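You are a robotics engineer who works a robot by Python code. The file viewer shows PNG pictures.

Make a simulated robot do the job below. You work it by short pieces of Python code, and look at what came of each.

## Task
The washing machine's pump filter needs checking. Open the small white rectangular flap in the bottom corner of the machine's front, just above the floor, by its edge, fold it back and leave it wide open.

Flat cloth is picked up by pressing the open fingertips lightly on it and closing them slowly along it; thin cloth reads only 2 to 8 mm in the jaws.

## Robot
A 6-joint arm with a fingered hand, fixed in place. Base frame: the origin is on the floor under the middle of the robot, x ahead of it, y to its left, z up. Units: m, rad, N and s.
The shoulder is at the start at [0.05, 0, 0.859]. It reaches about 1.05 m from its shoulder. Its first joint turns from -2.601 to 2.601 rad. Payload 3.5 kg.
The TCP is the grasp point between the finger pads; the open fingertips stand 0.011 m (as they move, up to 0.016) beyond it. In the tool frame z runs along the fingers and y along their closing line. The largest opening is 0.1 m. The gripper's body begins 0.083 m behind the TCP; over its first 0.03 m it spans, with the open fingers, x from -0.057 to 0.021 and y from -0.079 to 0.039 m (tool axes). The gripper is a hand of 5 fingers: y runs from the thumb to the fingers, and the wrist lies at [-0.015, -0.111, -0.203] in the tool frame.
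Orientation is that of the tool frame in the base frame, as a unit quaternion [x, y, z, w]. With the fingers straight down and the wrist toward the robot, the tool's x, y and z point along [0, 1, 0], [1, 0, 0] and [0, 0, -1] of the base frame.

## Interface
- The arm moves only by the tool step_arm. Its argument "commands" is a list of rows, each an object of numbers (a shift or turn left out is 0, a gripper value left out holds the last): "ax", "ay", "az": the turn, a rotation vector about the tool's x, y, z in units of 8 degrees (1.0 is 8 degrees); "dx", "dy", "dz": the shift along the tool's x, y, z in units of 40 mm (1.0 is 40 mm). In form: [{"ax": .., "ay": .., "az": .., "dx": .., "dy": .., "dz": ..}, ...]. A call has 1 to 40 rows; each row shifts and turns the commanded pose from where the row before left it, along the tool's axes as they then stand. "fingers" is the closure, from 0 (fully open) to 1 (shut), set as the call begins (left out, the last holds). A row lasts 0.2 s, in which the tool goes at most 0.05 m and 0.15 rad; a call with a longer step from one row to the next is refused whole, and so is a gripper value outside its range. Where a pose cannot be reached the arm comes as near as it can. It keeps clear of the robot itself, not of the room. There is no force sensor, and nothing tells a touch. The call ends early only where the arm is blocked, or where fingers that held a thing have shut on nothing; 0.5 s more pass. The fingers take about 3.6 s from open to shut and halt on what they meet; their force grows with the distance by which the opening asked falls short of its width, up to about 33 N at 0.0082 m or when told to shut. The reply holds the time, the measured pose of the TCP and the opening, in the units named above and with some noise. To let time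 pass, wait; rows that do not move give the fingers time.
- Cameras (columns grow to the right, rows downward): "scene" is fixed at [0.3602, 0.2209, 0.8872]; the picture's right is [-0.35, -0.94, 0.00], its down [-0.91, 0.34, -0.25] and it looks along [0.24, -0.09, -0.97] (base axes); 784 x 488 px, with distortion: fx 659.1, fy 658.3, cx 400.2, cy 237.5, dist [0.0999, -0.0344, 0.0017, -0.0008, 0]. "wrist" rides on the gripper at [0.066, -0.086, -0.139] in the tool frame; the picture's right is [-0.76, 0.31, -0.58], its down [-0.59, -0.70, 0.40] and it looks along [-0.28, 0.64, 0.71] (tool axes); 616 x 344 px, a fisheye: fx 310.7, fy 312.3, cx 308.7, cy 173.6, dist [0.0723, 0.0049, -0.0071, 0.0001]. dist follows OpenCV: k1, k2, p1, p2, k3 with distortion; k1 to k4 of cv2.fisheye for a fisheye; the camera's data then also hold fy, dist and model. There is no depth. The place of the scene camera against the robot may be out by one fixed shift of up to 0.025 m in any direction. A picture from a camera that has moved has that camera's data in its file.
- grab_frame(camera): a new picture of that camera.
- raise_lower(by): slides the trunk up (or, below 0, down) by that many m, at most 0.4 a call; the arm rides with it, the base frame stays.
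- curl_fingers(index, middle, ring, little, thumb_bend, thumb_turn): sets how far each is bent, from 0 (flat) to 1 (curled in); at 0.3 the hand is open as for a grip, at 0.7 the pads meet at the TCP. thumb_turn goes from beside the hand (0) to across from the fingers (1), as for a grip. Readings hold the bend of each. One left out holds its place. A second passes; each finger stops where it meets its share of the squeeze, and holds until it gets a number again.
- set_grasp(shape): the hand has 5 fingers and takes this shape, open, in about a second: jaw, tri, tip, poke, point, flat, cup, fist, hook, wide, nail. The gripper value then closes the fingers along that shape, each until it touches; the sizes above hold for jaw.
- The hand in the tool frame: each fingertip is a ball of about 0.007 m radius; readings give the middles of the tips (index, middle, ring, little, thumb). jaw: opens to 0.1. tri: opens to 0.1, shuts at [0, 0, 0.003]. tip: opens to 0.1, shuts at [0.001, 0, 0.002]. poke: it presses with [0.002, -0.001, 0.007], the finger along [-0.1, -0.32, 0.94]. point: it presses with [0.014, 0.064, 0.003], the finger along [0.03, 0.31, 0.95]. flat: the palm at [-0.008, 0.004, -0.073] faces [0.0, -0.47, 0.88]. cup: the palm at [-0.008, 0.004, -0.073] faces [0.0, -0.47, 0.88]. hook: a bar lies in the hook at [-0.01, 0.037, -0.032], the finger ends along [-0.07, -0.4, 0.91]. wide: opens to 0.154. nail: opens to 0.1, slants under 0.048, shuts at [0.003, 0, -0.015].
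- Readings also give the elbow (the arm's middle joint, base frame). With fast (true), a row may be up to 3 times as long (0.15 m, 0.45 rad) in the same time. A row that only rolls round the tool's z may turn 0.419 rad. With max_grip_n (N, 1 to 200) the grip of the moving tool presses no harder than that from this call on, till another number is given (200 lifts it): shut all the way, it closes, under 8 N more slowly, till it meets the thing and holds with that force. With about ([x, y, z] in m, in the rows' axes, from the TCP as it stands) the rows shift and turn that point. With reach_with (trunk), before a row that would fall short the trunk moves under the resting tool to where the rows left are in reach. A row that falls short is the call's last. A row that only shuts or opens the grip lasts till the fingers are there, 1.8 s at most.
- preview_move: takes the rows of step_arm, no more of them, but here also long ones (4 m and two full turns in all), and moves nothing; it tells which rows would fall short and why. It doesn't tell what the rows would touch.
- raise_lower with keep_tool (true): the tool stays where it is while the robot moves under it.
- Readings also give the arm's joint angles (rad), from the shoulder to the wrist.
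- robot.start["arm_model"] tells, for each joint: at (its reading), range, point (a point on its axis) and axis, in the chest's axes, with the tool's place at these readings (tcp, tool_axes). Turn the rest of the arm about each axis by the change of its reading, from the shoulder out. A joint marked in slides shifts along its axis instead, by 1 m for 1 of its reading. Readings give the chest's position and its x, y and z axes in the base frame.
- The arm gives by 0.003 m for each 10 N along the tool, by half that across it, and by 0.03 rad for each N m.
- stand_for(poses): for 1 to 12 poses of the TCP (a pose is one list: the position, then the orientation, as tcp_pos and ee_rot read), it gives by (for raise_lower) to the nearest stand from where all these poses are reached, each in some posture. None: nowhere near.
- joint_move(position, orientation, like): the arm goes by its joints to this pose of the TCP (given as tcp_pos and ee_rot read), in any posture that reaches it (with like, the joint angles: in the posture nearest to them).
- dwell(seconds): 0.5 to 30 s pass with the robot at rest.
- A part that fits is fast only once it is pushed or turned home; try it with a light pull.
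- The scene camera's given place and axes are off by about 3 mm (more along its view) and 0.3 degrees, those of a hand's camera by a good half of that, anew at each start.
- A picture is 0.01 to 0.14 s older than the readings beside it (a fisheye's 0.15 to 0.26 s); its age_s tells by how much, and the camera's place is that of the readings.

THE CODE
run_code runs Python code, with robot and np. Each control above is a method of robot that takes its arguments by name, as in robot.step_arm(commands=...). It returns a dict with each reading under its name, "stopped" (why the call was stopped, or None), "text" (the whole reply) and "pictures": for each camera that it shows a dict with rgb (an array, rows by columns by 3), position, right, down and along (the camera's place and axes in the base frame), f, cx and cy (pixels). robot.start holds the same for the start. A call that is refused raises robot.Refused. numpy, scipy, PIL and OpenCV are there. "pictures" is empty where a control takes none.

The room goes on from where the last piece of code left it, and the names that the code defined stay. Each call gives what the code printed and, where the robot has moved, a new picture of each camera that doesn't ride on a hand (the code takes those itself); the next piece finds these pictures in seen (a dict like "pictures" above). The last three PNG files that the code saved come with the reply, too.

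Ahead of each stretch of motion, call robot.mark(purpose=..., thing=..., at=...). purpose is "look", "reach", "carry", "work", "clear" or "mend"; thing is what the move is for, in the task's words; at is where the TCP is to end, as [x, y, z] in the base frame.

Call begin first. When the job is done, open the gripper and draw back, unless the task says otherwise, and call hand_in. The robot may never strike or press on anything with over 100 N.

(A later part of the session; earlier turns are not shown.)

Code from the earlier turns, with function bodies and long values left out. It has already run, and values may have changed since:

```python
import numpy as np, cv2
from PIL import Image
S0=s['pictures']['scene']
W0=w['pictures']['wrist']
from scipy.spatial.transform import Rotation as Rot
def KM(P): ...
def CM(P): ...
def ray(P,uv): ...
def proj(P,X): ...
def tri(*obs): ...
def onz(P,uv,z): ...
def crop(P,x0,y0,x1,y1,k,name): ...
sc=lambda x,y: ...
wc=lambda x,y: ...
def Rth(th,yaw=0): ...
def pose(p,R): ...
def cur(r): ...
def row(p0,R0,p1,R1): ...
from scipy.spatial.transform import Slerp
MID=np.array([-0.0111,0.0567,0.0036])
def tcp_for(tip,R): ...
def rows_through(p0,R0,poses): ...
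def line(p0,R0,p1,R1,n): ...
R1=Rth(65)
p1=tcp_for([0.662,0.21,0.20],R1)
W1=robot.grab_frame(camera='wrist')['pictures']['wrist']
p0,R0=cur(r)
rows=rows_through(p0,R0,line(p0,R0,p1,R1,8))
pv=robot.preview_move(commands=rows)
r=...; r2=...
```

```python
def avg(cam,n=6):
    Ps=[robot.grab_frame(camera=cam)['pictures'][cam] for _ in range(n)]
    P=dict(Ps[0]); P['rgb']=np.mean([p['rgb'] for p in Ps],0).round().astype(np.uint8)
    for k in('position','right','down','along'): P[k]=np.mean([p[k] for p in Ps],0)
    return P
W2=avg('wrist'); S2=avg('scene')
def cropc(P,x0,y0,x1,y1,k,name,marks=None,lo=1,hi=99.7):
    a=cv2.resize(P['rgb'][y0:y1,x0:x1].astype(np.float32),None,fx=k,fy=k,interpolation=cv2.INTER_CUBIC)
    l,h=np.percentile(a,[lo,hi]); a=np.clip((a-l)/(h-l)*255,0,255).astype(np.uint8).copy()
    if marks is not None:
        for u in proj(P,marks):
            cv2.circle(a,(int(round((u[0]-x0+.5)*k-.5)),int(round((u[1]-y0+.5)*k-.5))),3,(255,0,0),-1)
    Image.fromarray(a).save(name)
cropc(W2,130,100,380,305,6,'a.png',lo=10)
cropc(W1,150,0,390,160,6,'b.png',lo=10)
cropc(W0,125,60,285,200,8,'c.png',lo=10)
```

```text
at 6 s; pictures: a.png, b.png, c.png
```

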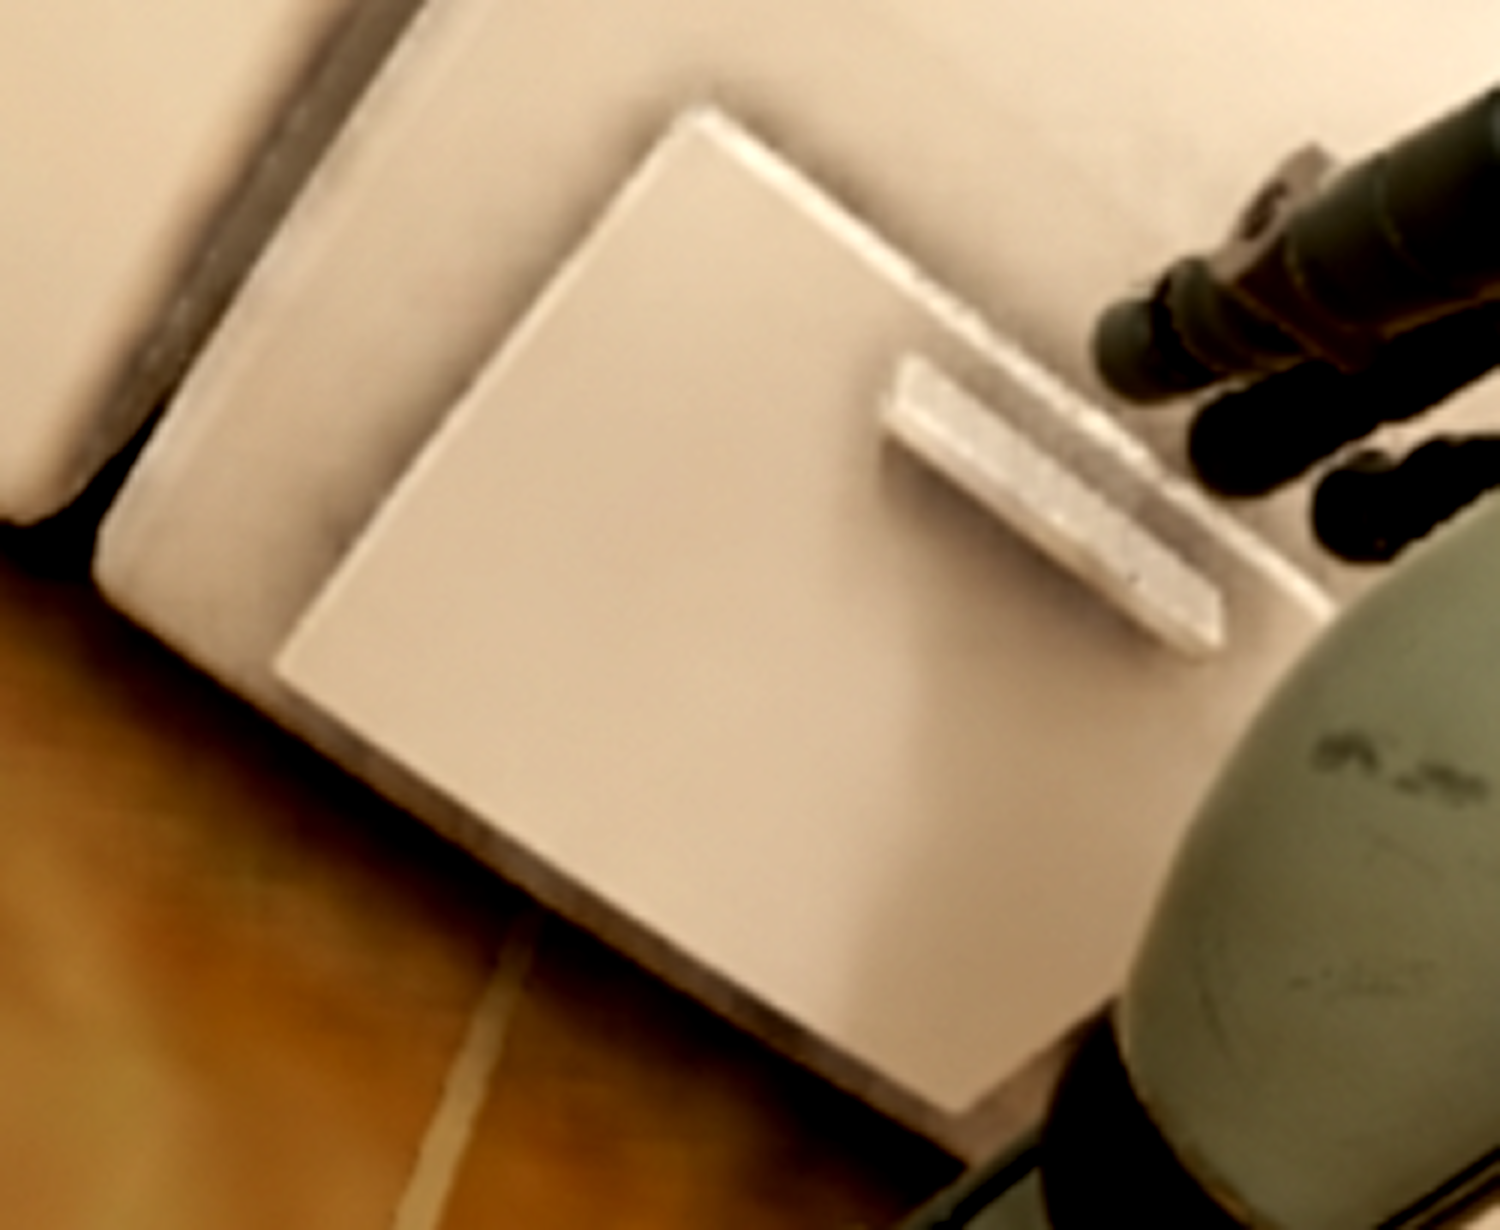

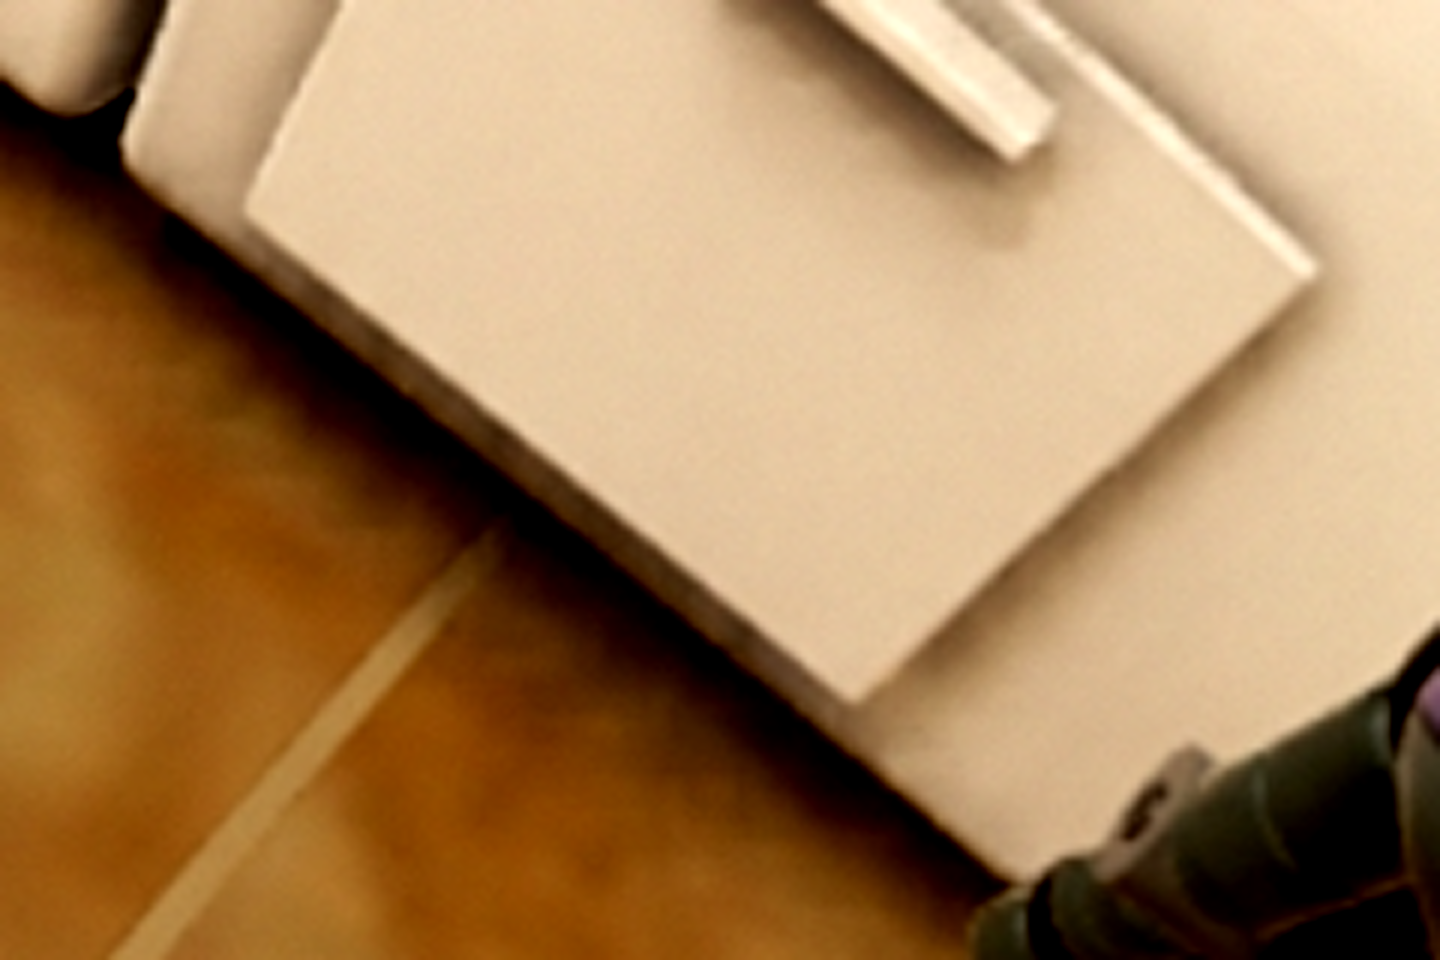

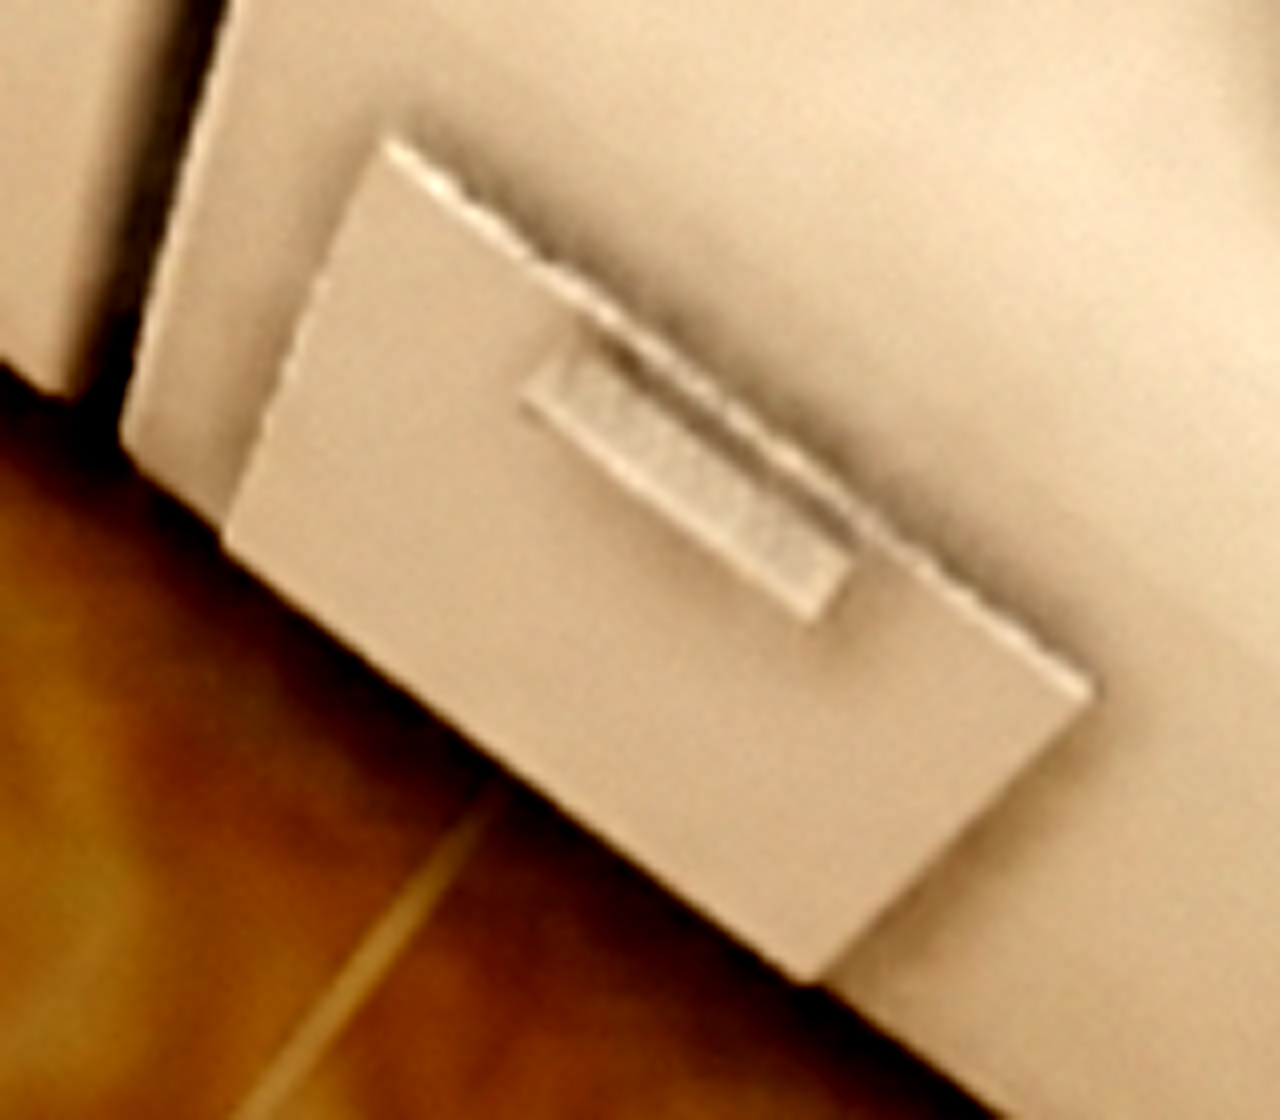

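```python
from scipy.optimize import least_squares
def cc(x0,y0,k): return lambda x,y:(x0+(x+.5)/k-.5,y0+(y+.5)/k-.5)
A=cc(130,100,6);B=cc(150,0,6);C=cc(125,60,8)
cams={'W0':W0,'W1':W1,'W2':W2,'S':S0}
obs=[('TL','W2',A(692,124)),('TL','W0',C(381,149)),('TL','S',sc(266,497)),
('TR','W1',B(1309,280)),('TR','W0',C(1091,701)),('TR','S',sc(981,262)),
('BL','W2',A(277,670)),('BL','W1',B(244,213)),('BL','W0',C(221,545)),('BL','S',sc(402,715)),
('BR','W2',A(958,1117)),('BR','W1',B(854,705)),('BR','W0',C(808,989)),('BR','S',sc(1013,507)),
('lipLb','W2',A(886,426)),('lipLb','W0',C(520,402)),('lipRb','W2',A(1205,658)),('lipRb','W1',B(1015,164)),('lipRb','W0',C(812,626)),
('lipLt','W2',A(897,408)),('lipRt','W2',A(1222,640)),('lipRt','W1',B(1033,147)),('lipLt','S',sc(517,507)),('lipRt','S',sc(797,412)),
('lipLr','W2',A(908,354)),('lipRr','W2',A(1217,592)),('lipRr','W1',B(1058,107)),('lipRr','W0',C(853,565)),('lipRr','S',sc(778,358)),('lipLr','S',sc(498,452)),
('TLb','W2',A(700,102)),('TRb','W1',B(1321,265)),('TLb','W0',C(390,134)),('TRb','W0',C(1099,688)),('TRb','S',sc(976,245)),('TLb','S',sc(261,481)),
('tile','W0',wc(268,461)),('tile','W1',wc(314,360)),('tile','S',(352.5,259.5))]
edge=[('W2',A(140,625)),('W2',A(540,903)),('W2',A(950,1160)),('W1',B(170,210)),('W1',B(600,555)),('W1',B(980,860)),('W0',C(180,497)),('W0',C(900,1043)),('W0',C(990,1110)),('S',sc(330,709)),('S',sc(1100,446)),('S',(600,59.5))]
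tips=np.array(r2['fingertips'])[:3]; tipuv=[A(1143,350),A(1238,447),A(1360,513)]
p2,R2=cur(r2)
def mod(P,dp,dr):
    Q=dict(P);M=CM(P);Q['position']=P['position']+M@dp;M=M@Rot.from_rotvec(dr).as_matrix()
    Q['right'],Q['down'],Q['along']=M.T;return Q
def build(x):
    xf,yL,yR,zT,zB,yaw,t,ld,lyL,lyR,lzt,lzb,tx,ty,ex,ez=x[:16]
    f=lambda d,y,z:np.array([xf+d+yaw*(y-0.21),y,z])
    X=dict(TL=f(0,yL,zT),TR=f(0,yR,zT),BL=f(0,yL,zB),BR=f(0,yR,zB),TLb=f(t,yL,zT),TRb=f(t,yR,zT),lipLb=f(-ld,lyL,lzb),lipRb=f(-ld,lyR,lzb),lipLt=f(-ld,lyL,lzt),lipRt=f(-ld,lyR,lzt),lipLr=f(0,lyL,lzt),lipRr=f(0,lyR,lzt),tile=np.array([tx,ty,0]),e0=f(ex,0,ez),e1=f(ex,0.3,ez))
    h=x[16:22]; Cs={'S':mod(S0,x[22:25],x[25:28])}
    for i,k in enumerate(['W0','W1','W2']):
        n=x[28+6*i:34+6*i]; Cs[k]=mod(cams[k],h[:3]+n[:3],h[3:]+n[3:])
    return X,Cs
def res(x):
    X,Cs=build(x);o=[]
    for n,c,uv in obs:o+=list((proj(Cs[c],X[n])[0]-uv)/0.5)
    for c,uv in edge:
        oo,d=ray(Cs[c],uv);nn=np.cross(X['e0']-oo,X['e1']-oo);nn/=np.linalg.norm(nn);o.append(nn@d*Cs[c]['f']/0.5)
    Q=mod(W2,x[16:19],x[19:22]);o+=list(((proj(Q,p2+tips@R2.T)-tipuv)/2.0).ravel())
    o+=list(x[16:19]/0.002)+list(x[19:22]/0.003)+list(x[22:25]/0.015)+list(x[25:28]/0.005)
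    for i in range(3):o+=list(x[28+6*i:31+6*i]/0.0006)+list(x[31+6*i:34+6*i]/0.0015)
    return np.array(o)
x0=np.r_[0.7,0.28,0.14,0.175,0.06,0,0.004,0.014,0.24,0.18,0.165,0.16,0.57,0.21,0.01,0.03,np.zeros(30)]
sol=least_squares(res,x0,x_scale=0.001);sd=np.sqrt(np.diag(np.linalg.inv(sol.jac.T@sol.jac)))
for n,v,s in zip('xf,yL,yR,zT,zB,yaw,t,ld,lyL,lyR,lzt,lzb,tx,ty,ex,ez'.split(','),sol.x,sd):print(n,round(v,4),round(s,4))
print(sol.x[16:28],sol.cost,np.round(sol.fun,1))
X,Cs=build(sol.x); HE=sol.x[16:22]; SE=sol.x[22:28]
fixW=lambda P:mod(P,HE[:3],HE[3:]); fixS=lambda P:mod(P,SE[:3],SE[3:])
cropc(fixS(S2),230,85,390,200,8,'a.png',marks=np.r_[p2+tips@R2.T,[X[k] for k in('TL','TR','BL','BR')]])
print(proj(W2,p2+tips@R2.T),tipuv)
```

```text
xf 0.6976 0.0016
yL 0.2785 0.0011
yR 0.1336 0.0011
zT 0.1735 0.0011
zB 0.0507 0.0015
yaw 0.0059 0.0032
t 0.0045 0.0004
ld 0.0136 0.0004
lyL 0.2346 0.0011
lyR 0.1771 0.0011
lzt 0.1654 0.0011
lzb 0.1619 0.0012
tx 0.5655 0.0014
ty 0.2081 0.0011
ex 0.0196 0.001
ez 0.0215 0.002
[ 0.0015  0.0023 -0.0008 -0.003  -0.      0.0007  0.0116  0.0006  0.0009 -0.0017 -0.005   0.002 ] 38.491237191836106 [ 0.5 -2.2 -1.2 -0.9  1.1  1.4  0.8 -0.4 -0.5  0.6  0.4  1.  -0.   0.8  0.1 -0.2  0.3  0.1 -0.7  0.4  0.5  0.1  0.5  0.2 -0.1 -0.5  0.7  0.5 -0.8 -2.1  0.6
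  0.8 -1.2  1.2  0.6 -1.1 -0.9  0.2  0.9 -2.  -1.2  2.1 -0.3 -1.1  0.4  0.   0.6  0.5  1.2  1.1 -0.4  0.6 -0.1  1.8  0.9 -0.5 -0.7 -1.6 -0.6 -2.   0.3  1.6
 -1.6  0.7  0.7 -0.8  0.3 -0.6 -0.5  0.1  0.4 -0.1  0.8  0.5  0.3  0.1 -1.   0.6  0.7 -0.2 -1.1  0.  -0.6  0.8  1.   0.5  0.1 -0.6  0.4 -0.6 -0.   0.6  0.1
 -0.2  0.5  0.3  0.8  1.1 -0.4 -1.  -0.   0.2  0.8  0.   0.1 -0.3 -1.   0.4 -0.1 -0.2 -0.3  0.1 -0.3 -0.3  0.1 -0.2  0.2 -0.   0.1  0.1  0.   0.4 -0.  -0.4
  0.1  0.3]
[[322.4101 163.542 ]
 [338.3846 178.0138]
 [359.5377 190.0242]] [(320.08333333333337, 157.91666666666666), (335.91666666666663, 174.08333333333331), (356.25, 185.08333333333331)]
at 6 s; pictures: a.png
```

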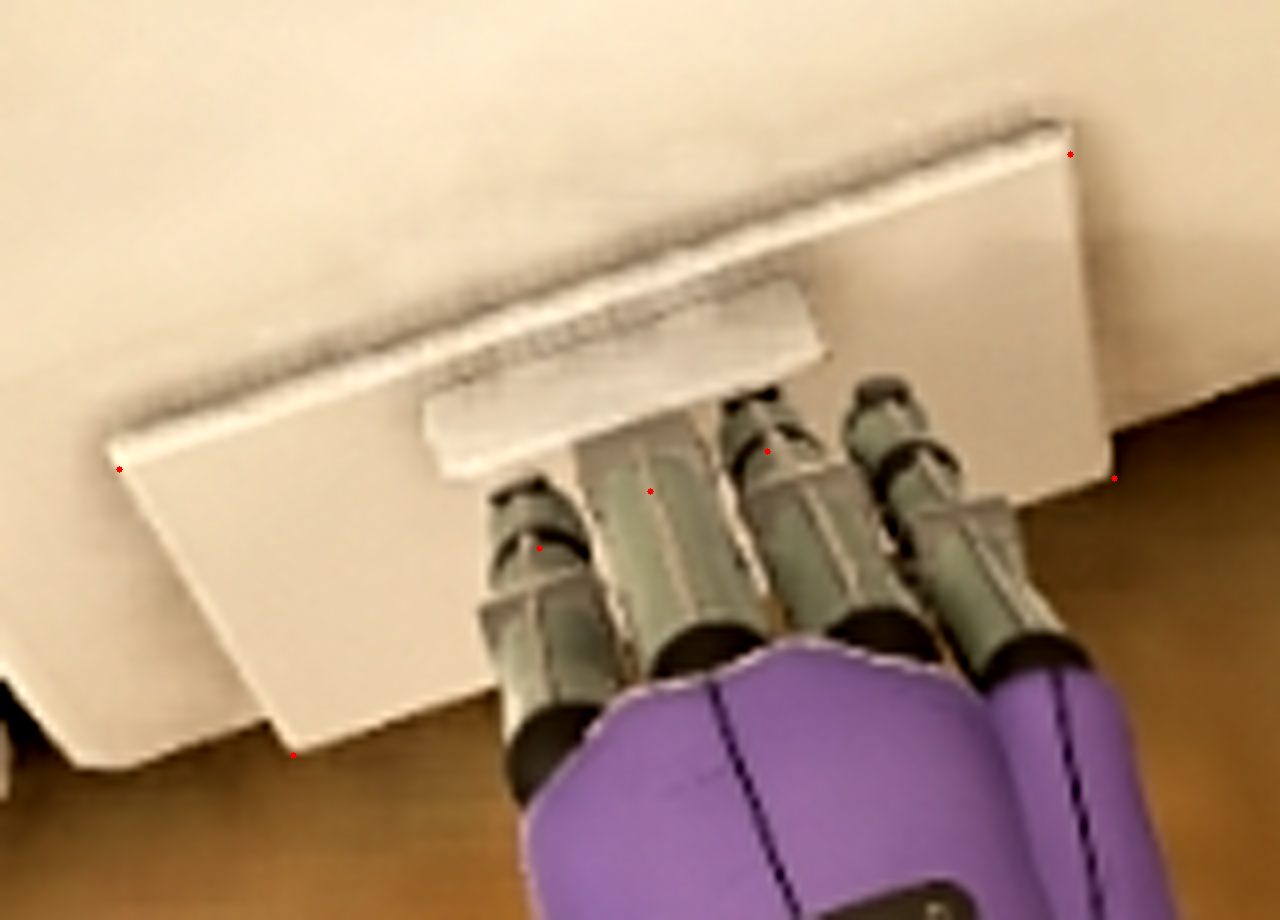

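```python
pc,Rc=p1.copy(),R1.copy()   # commanded pose
def tipsw(r):
    p,R=cur(r); return p+np.array(r['fingertips'])@R.T
def show(r):
    print('stopped',r['stopped'],'t',r['time'],'tcp',r['tcp_pos'],r['ee_rot'],'bend',r['bend'],'q',r['joint angles'],'chest',r['chest position']); print(r['fingertips']); print(tipsw(r))
R3=Rth(63); p3=tcp_for([0.704,0.206,0.188],R3)
robot.mark(purpose='reach',thing="top edge of the pump filter flap",at=[float(v) for v in p3])
p0,R0=cur(r2)
r=robot.step_arm(commands=rows_through(p0,R0,line(p0,R0,p3,R3,6))); r3=r; show(r); print(p3)
W3=avg('wrist'); S3=avg('scene')
cropc(fixW(W3),220,90,420,260,7,'a.png',lo=3,marks=np.r_[tipsw(r)[:3],[X[k] for k in('TL','lipLt','lipRt')]])
cropc(fixS(S3),230,70,390,185,8,'b.png',marks=tipsw(r)[:3])
```

```text
stopped None t 7.5 tcp [0.6512, 0.2198, 0.1659] [0.687, 0.686, 0.169, 0.166] bend [0.33, 0.34, 0.33, 0.3, 0.28, 0.98] q [-0.461, 0.899, 0.0, 0.105, -1.965, -0.45, 2.22] chest [-0.0002, 0.0011, 0.6583]
[[0.0066, 0.0517, 0.0007], [-0.0113, 0.0517, 0.0049], [-0.0273, 0.0522, 0.002], [-0.0426, 0.0522, -0.0209], [-0.0004, -0.0592, 0.003]]
[[0.6974 0.2263 0.1891]
 [0.6993 0.2084 0.1853]
 [0.6984 0.1924 0.188 ]
 [0.6879 0.177  0.2083]
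 [0.6    0.2196 0.136 ]]
[0.6518 0.2171 0.1655]
at 8 s; pictures: scene, a.png, b.png
```

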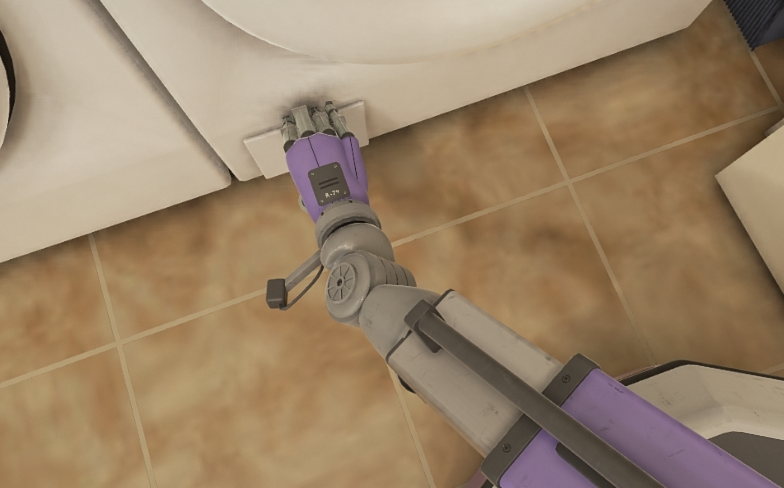

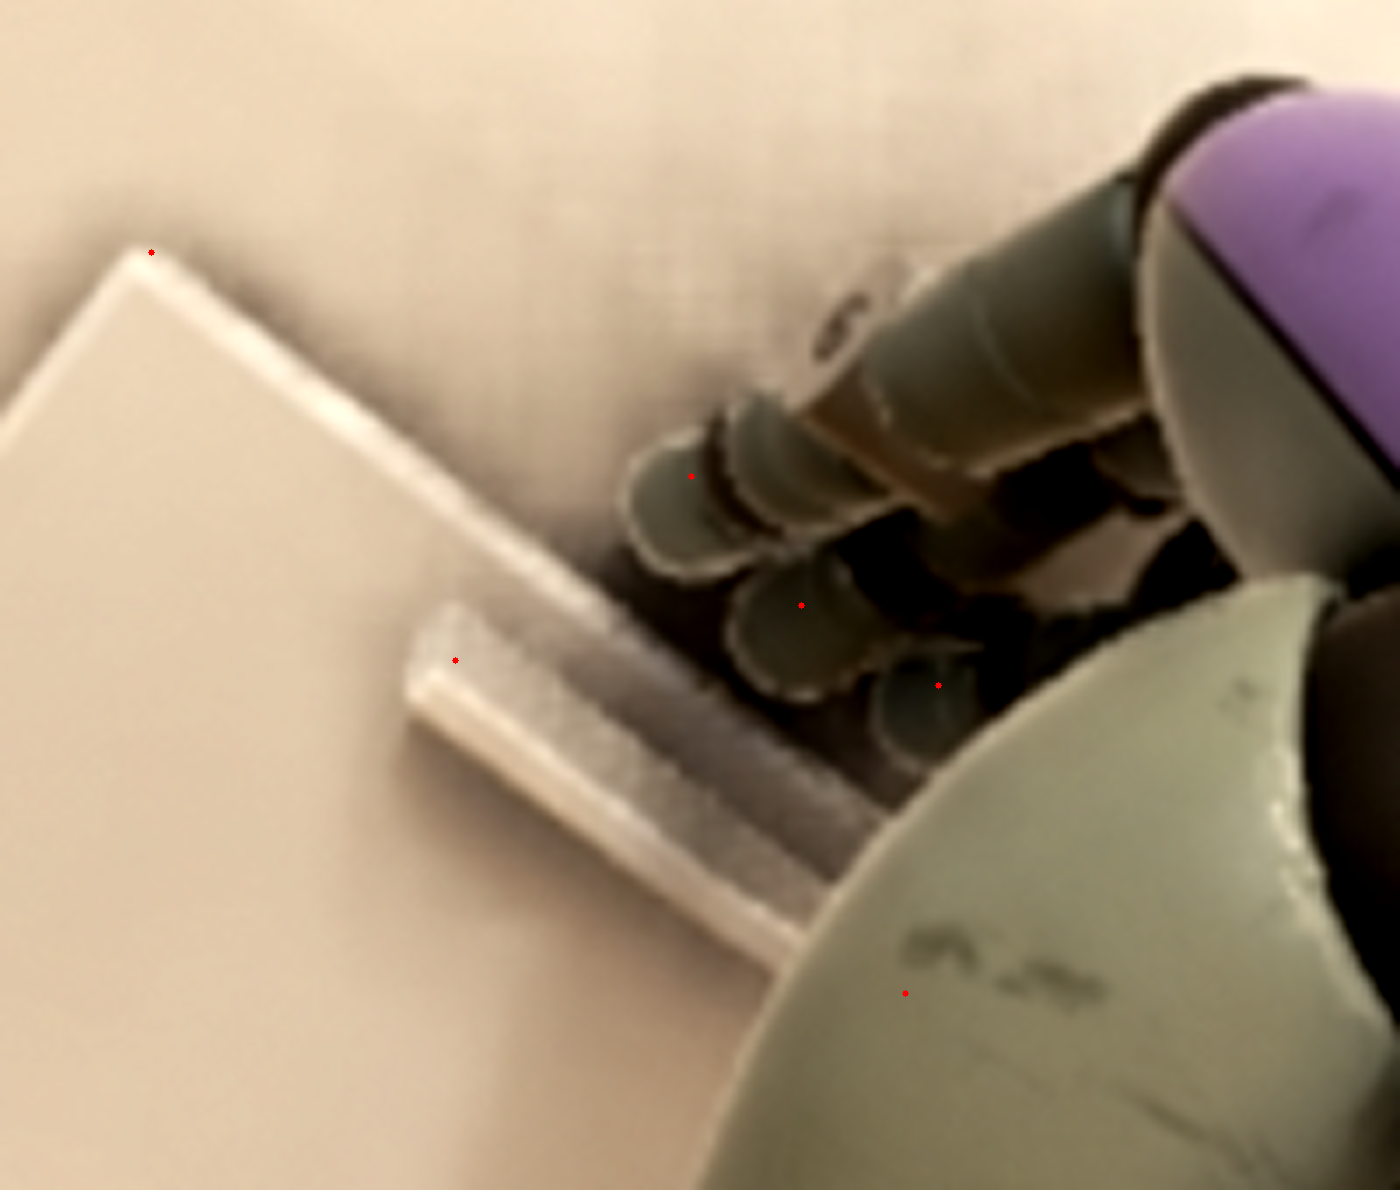

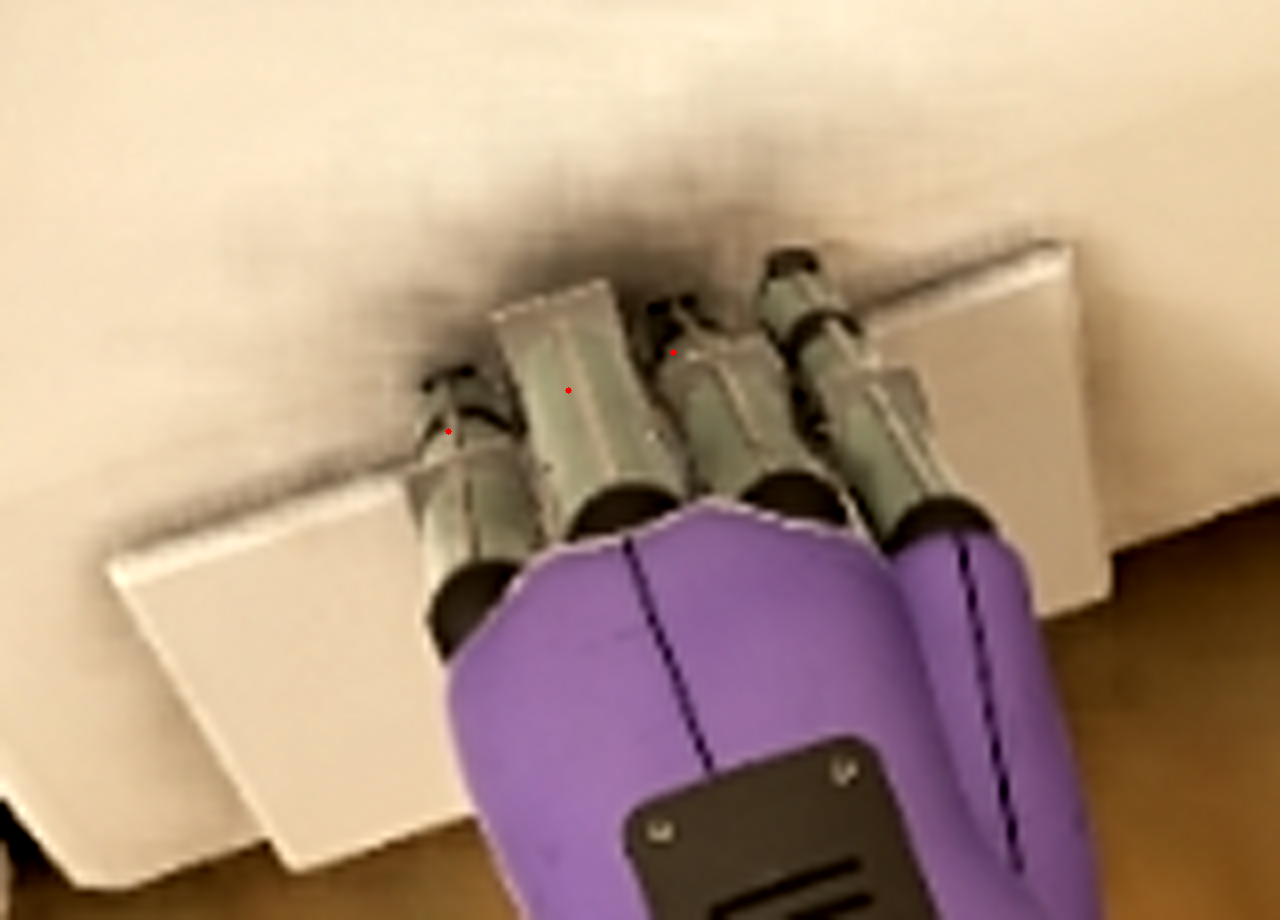

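```python
pc,Rc=p3.copy(),R3.copy()
def go(tip,th,n,purpose,thing="top edge of the pump filter flap"):
    global pc,Rc
    R=Rth(th);p=tcp_for(tip,R)
    robot.mark(purpose=purpose,thing=thing,at=[float(v) for v in p])
    r=robot.step_arm(commands=rows_through(pc,Rc,line(pc,Rc,p,R,n))); pc,Rc=p,R; show(r); print('cmd',p); return r
def look(r):
    W=avg('wrist'); S=avg('scene')
    cropc(fixW(W),200,90,400,260,7,'a.png',lo=3,marks=np.r_[tipsw(r)[:3],[X[k] for k in('TL','lipLt','lipRt')]])
    cropc(fixS(S),230,80,400,215,7,'b.png',marks=np.r_[tipsw(r)[:3],[X[k] for k in('TL','TR')]])
    return W,S
r=r4=go([0.702,0.206,0.177],63,3,'work'); W4,S4=look(r)
```

```text
stopped None t 8.7 tcp [0.6491, 0.2198, 0.1575] [0.686, 0.683, 0.176, 0.176] bend [0.29, 0.31, 0.3, 0.3, 0.28, 0.98] q [-0.469, 0.88, 0.0, 0.108, -2.023, -0.482, 2.281] chest [-0.0015, 0.0013, 0.6572]
[[0.0067, 0.0566, -0.0004], [-0.0107, 0.0558, 0.0051], [-0.0272, 0.0583, -0.0003], [-0.0426, 0.0522, -0.0209], [-0.0004, -0.0592, 0.003]]
[[0.6985 0.2263 0.1852]
 [0.7004 0.2089 0.1799]
 [0.6999 0.1924 0.1859]
 [0.6846 0.177  0.2009]
 [0.5987 0.2196 0.1263]]
cmd [0.6498 0.2171 0.1545]
at 9 s; pictures: scene, a.png, b.png
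```

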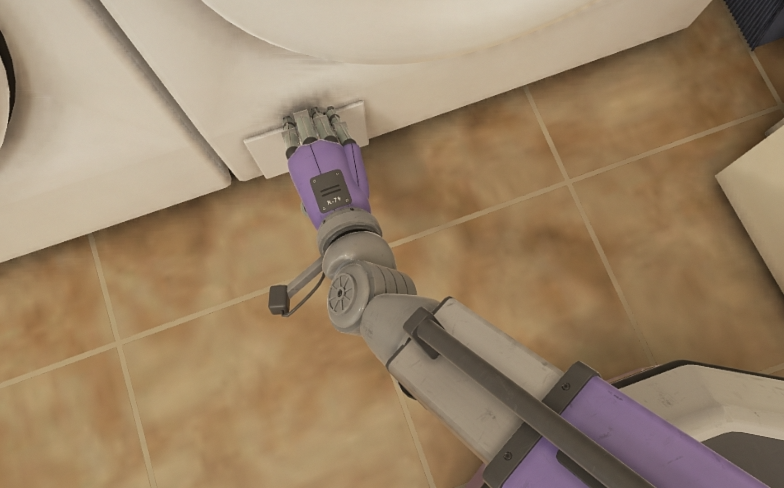

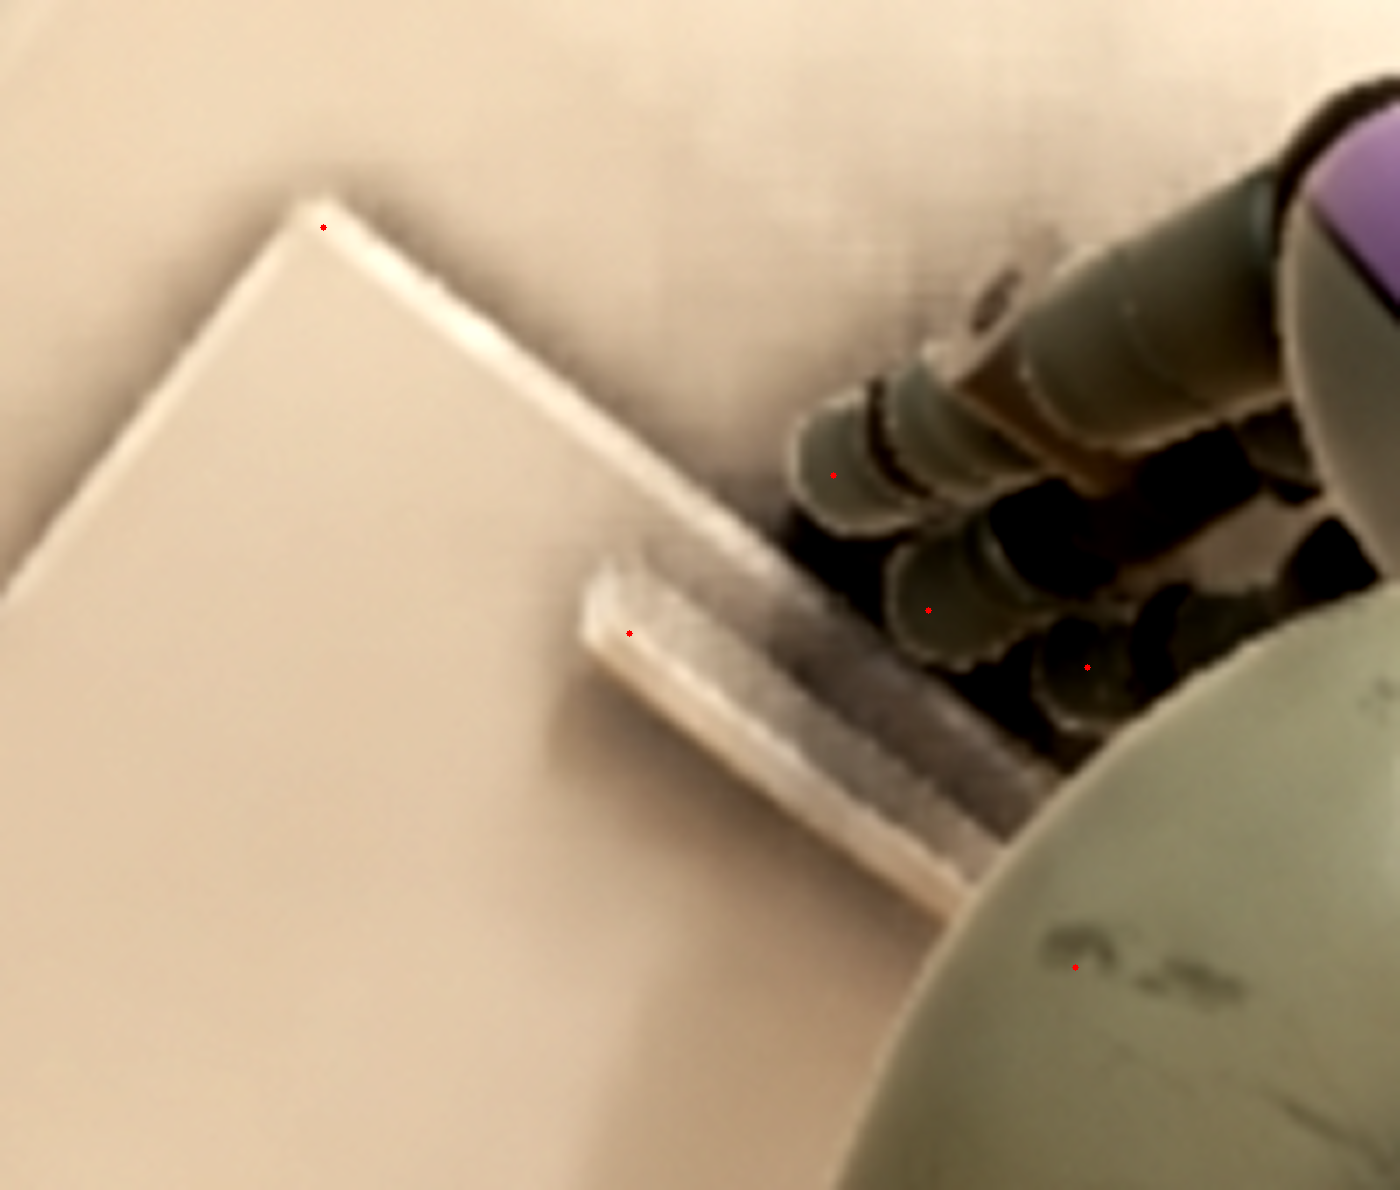

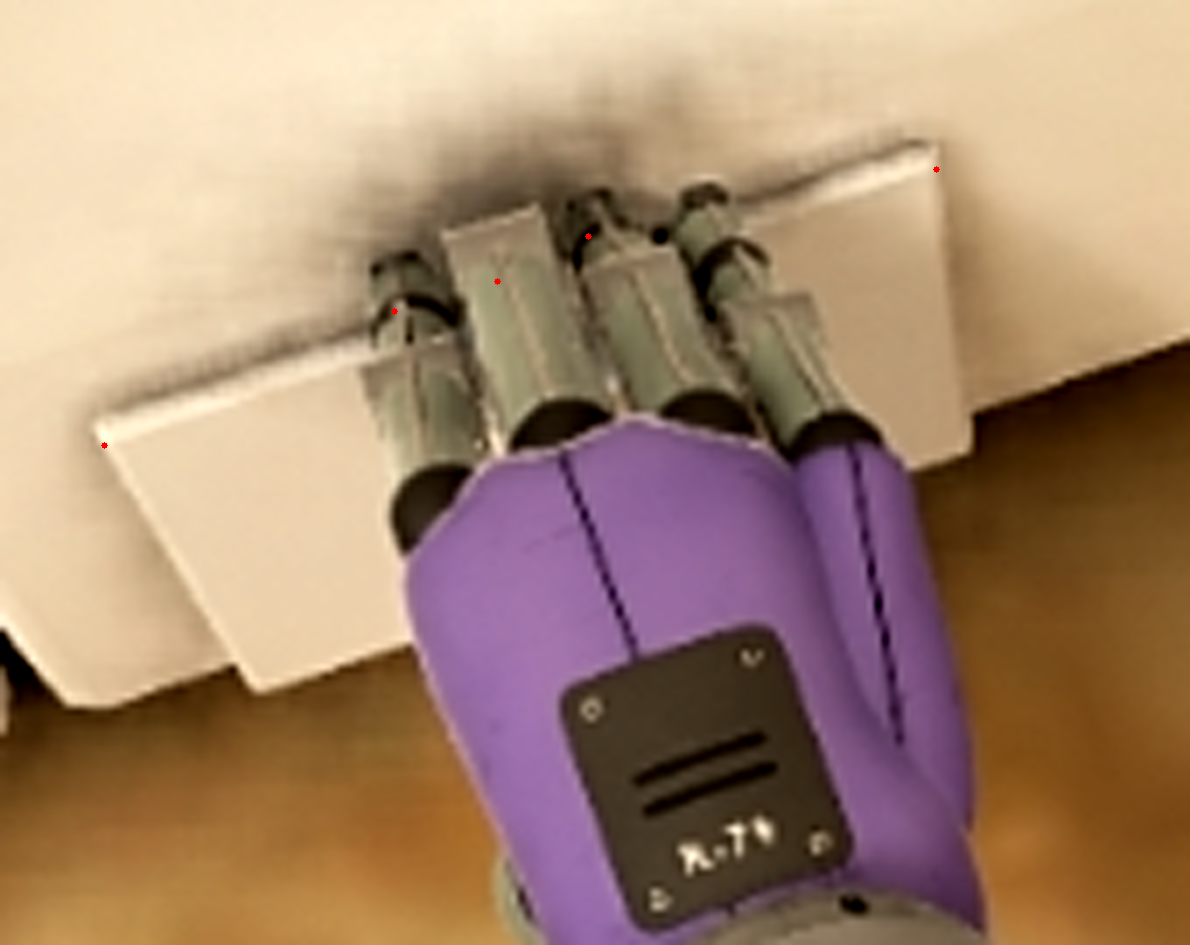

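```python
def path(wps,purpose,thing="pump filter flap"):
    global pc,Rc
    ps=[(tcp_for(t,Rth(th)),Rth(th)) for t,th in wps]
    rows=rows_through(pc,Rc,ps)
    pv=robot.preview_move(commands=rows)['text']
    if 'would fall short' in pv: print(pv); return None
    robot.mark(purpose=purpose,thing=thing,at=[float(v) for v in ps[-1][0]])
    r=robot.step_arm(commands=rows); pc,Rc=ps[-1]; show(r); print('cmd',pc); return r
r=r5=path([([x,0.206,z],63) for x,z in [(0.701,0.175),(0.699,0.1735),(0.696,0.1725),(0.692,0.1715),(0.688,0.171),(0.684,0.1705)]],'work'); W5,S5=look(r)
```

```text
stopped None t 10.4 tcp [0.6343, 0.2182, 0.1487] [0.687, 0.687, 0.169, 0.167] bend [0.3, 0.24, 0.3, 0.3, 0.22, 0.98] q [-0.476, 0.86, 0.0, 0.103, -2.018, -0.475, 2.286] chest [-0.0004, 0.0006, 0.6579]
[[0.0058, 0.0556, -0.0006], [-0.0113, 0.0657, 0.0009], [-0.0272, 0.0583, -0.0003], [-0.0426, 0.0522, -0.0209], [-0.0004, -0.0592, 0.003]]
[[0.6833 0.224  0.1749]
 [0.693  0.2069 0.1782]
 [0.6859 0.191  0.1758]
 [0.671  0.1755 0.1912]
 [0.5832 0.2178 0.1187]]
cmd [0.6318 0.2171 0.148 ]
at 11 s; pictures: scene, a.png, b.png
```

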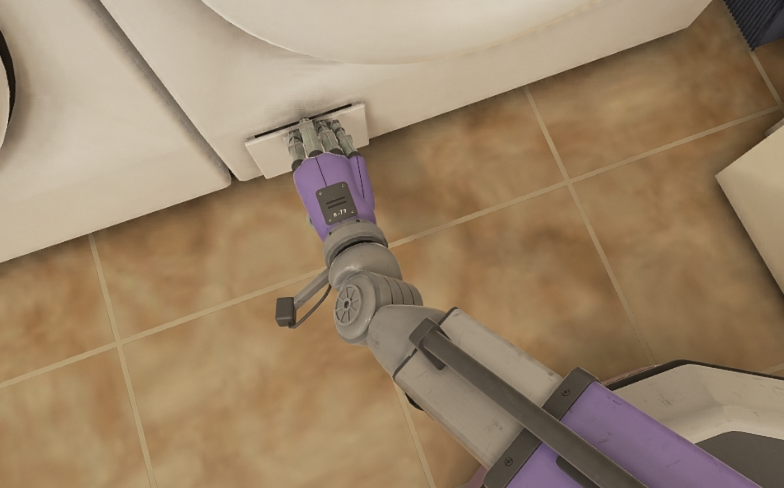

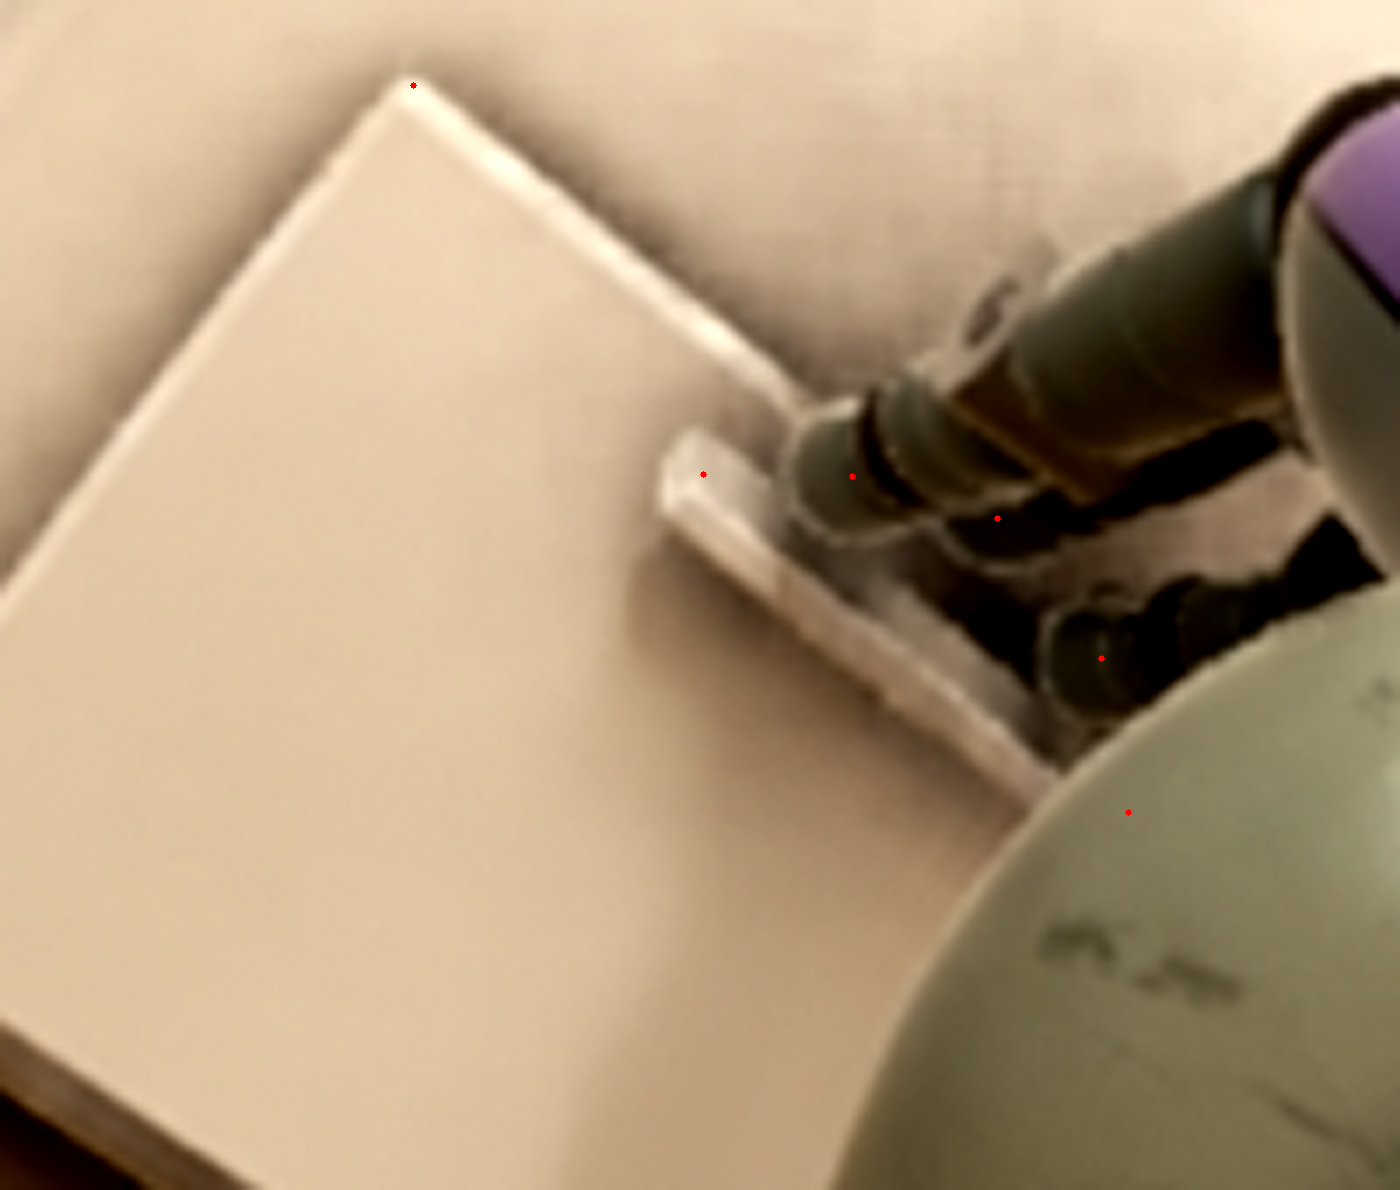

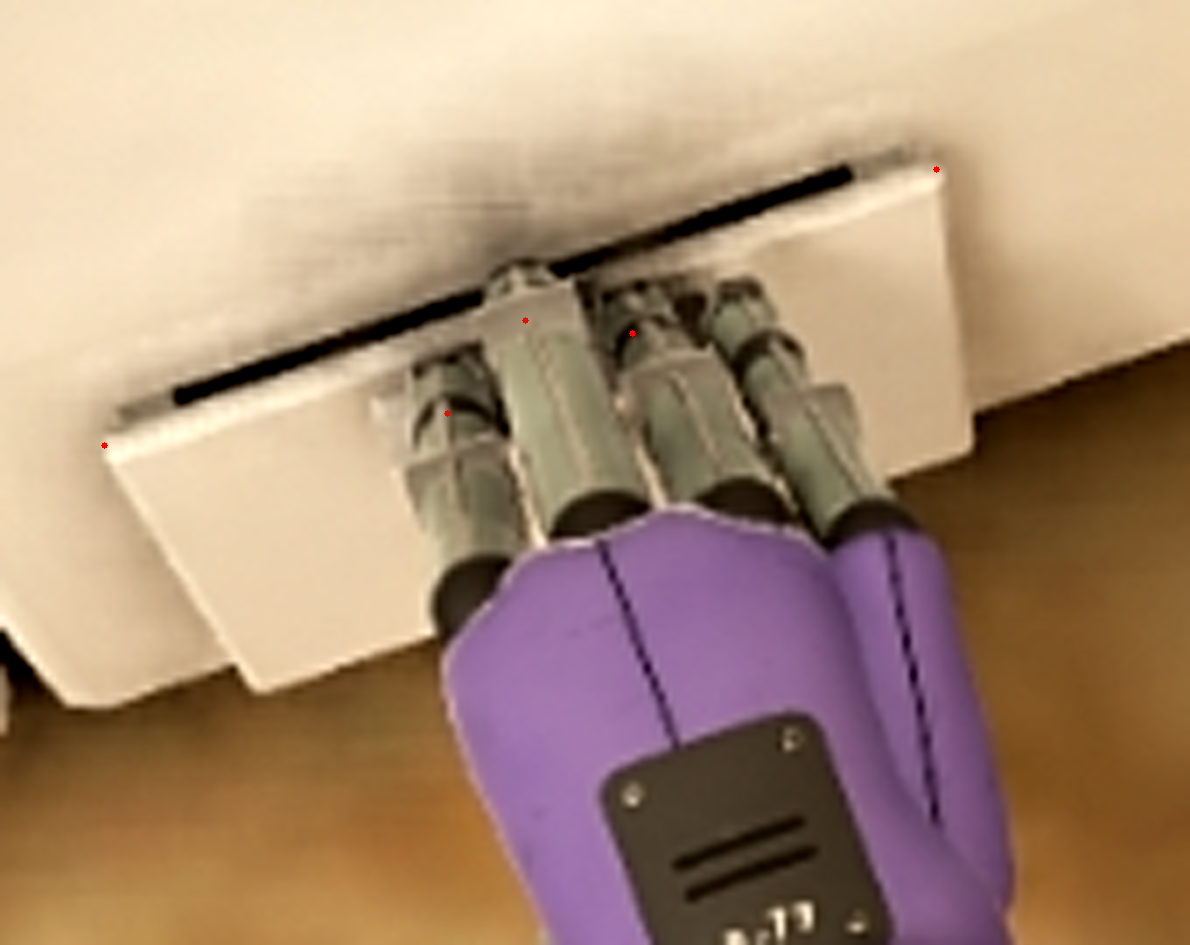

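```python
H=np.array([0.700,0.206,0.052]); L=0.121
def edge_at(a,L=L): a=np.radians(a); return H+L*np.array([-np.sin(a),0,np.cos(a)])
wps=[(edge_at(a)+[ox,0,oz],th) for a,ox,oz,th in [(3,-0.011,-0.005,63.3),(5,-0.010,-0.0065,64),(8,-0.010,-0.007,65),(11.5,-0.010,-0.007,66),(15,-0.009,-0.007,67),(19,-0.008,-0.007,68),(22,-0.007,-0.007,69)]]
r=r6=path(wps,'work'); W6,S6=look(r)
```

```text
stopped None t 12.5 tcp [0.594, 0.2187, 0.1491] [0.693, 0.692, 0.14, 0.145] bend [0.3, 0.44, 0.3, 0.3, 0.28, 0.98] q [-0.513, 0.848, 0.0, 0.075, -1.857, -0.466, 2.159] chest [-0.0006, 0.0011, 0.6578]
[[0.0058, 0.0556, -0.0006], [-0.0118, 0.0391, 0.005], [-0.0272, 0.0583, -0.0003], [-0.0426, 0.0522, -0.0209], [-0.0004, -0.0592, 0.003]]
[[0.6449 0.2245 0.1716]
 [0.6319 0.2069 0.16  ]
 [0.6474 0.1915 0.1726]
 [0.6336 0.1763 0.1892]
 [0.5408 0.2183 0.123 ]]
cmd [0.5934 0.2171 0.1402]
at 13 s; pictures: scene, a.png, b.png
```

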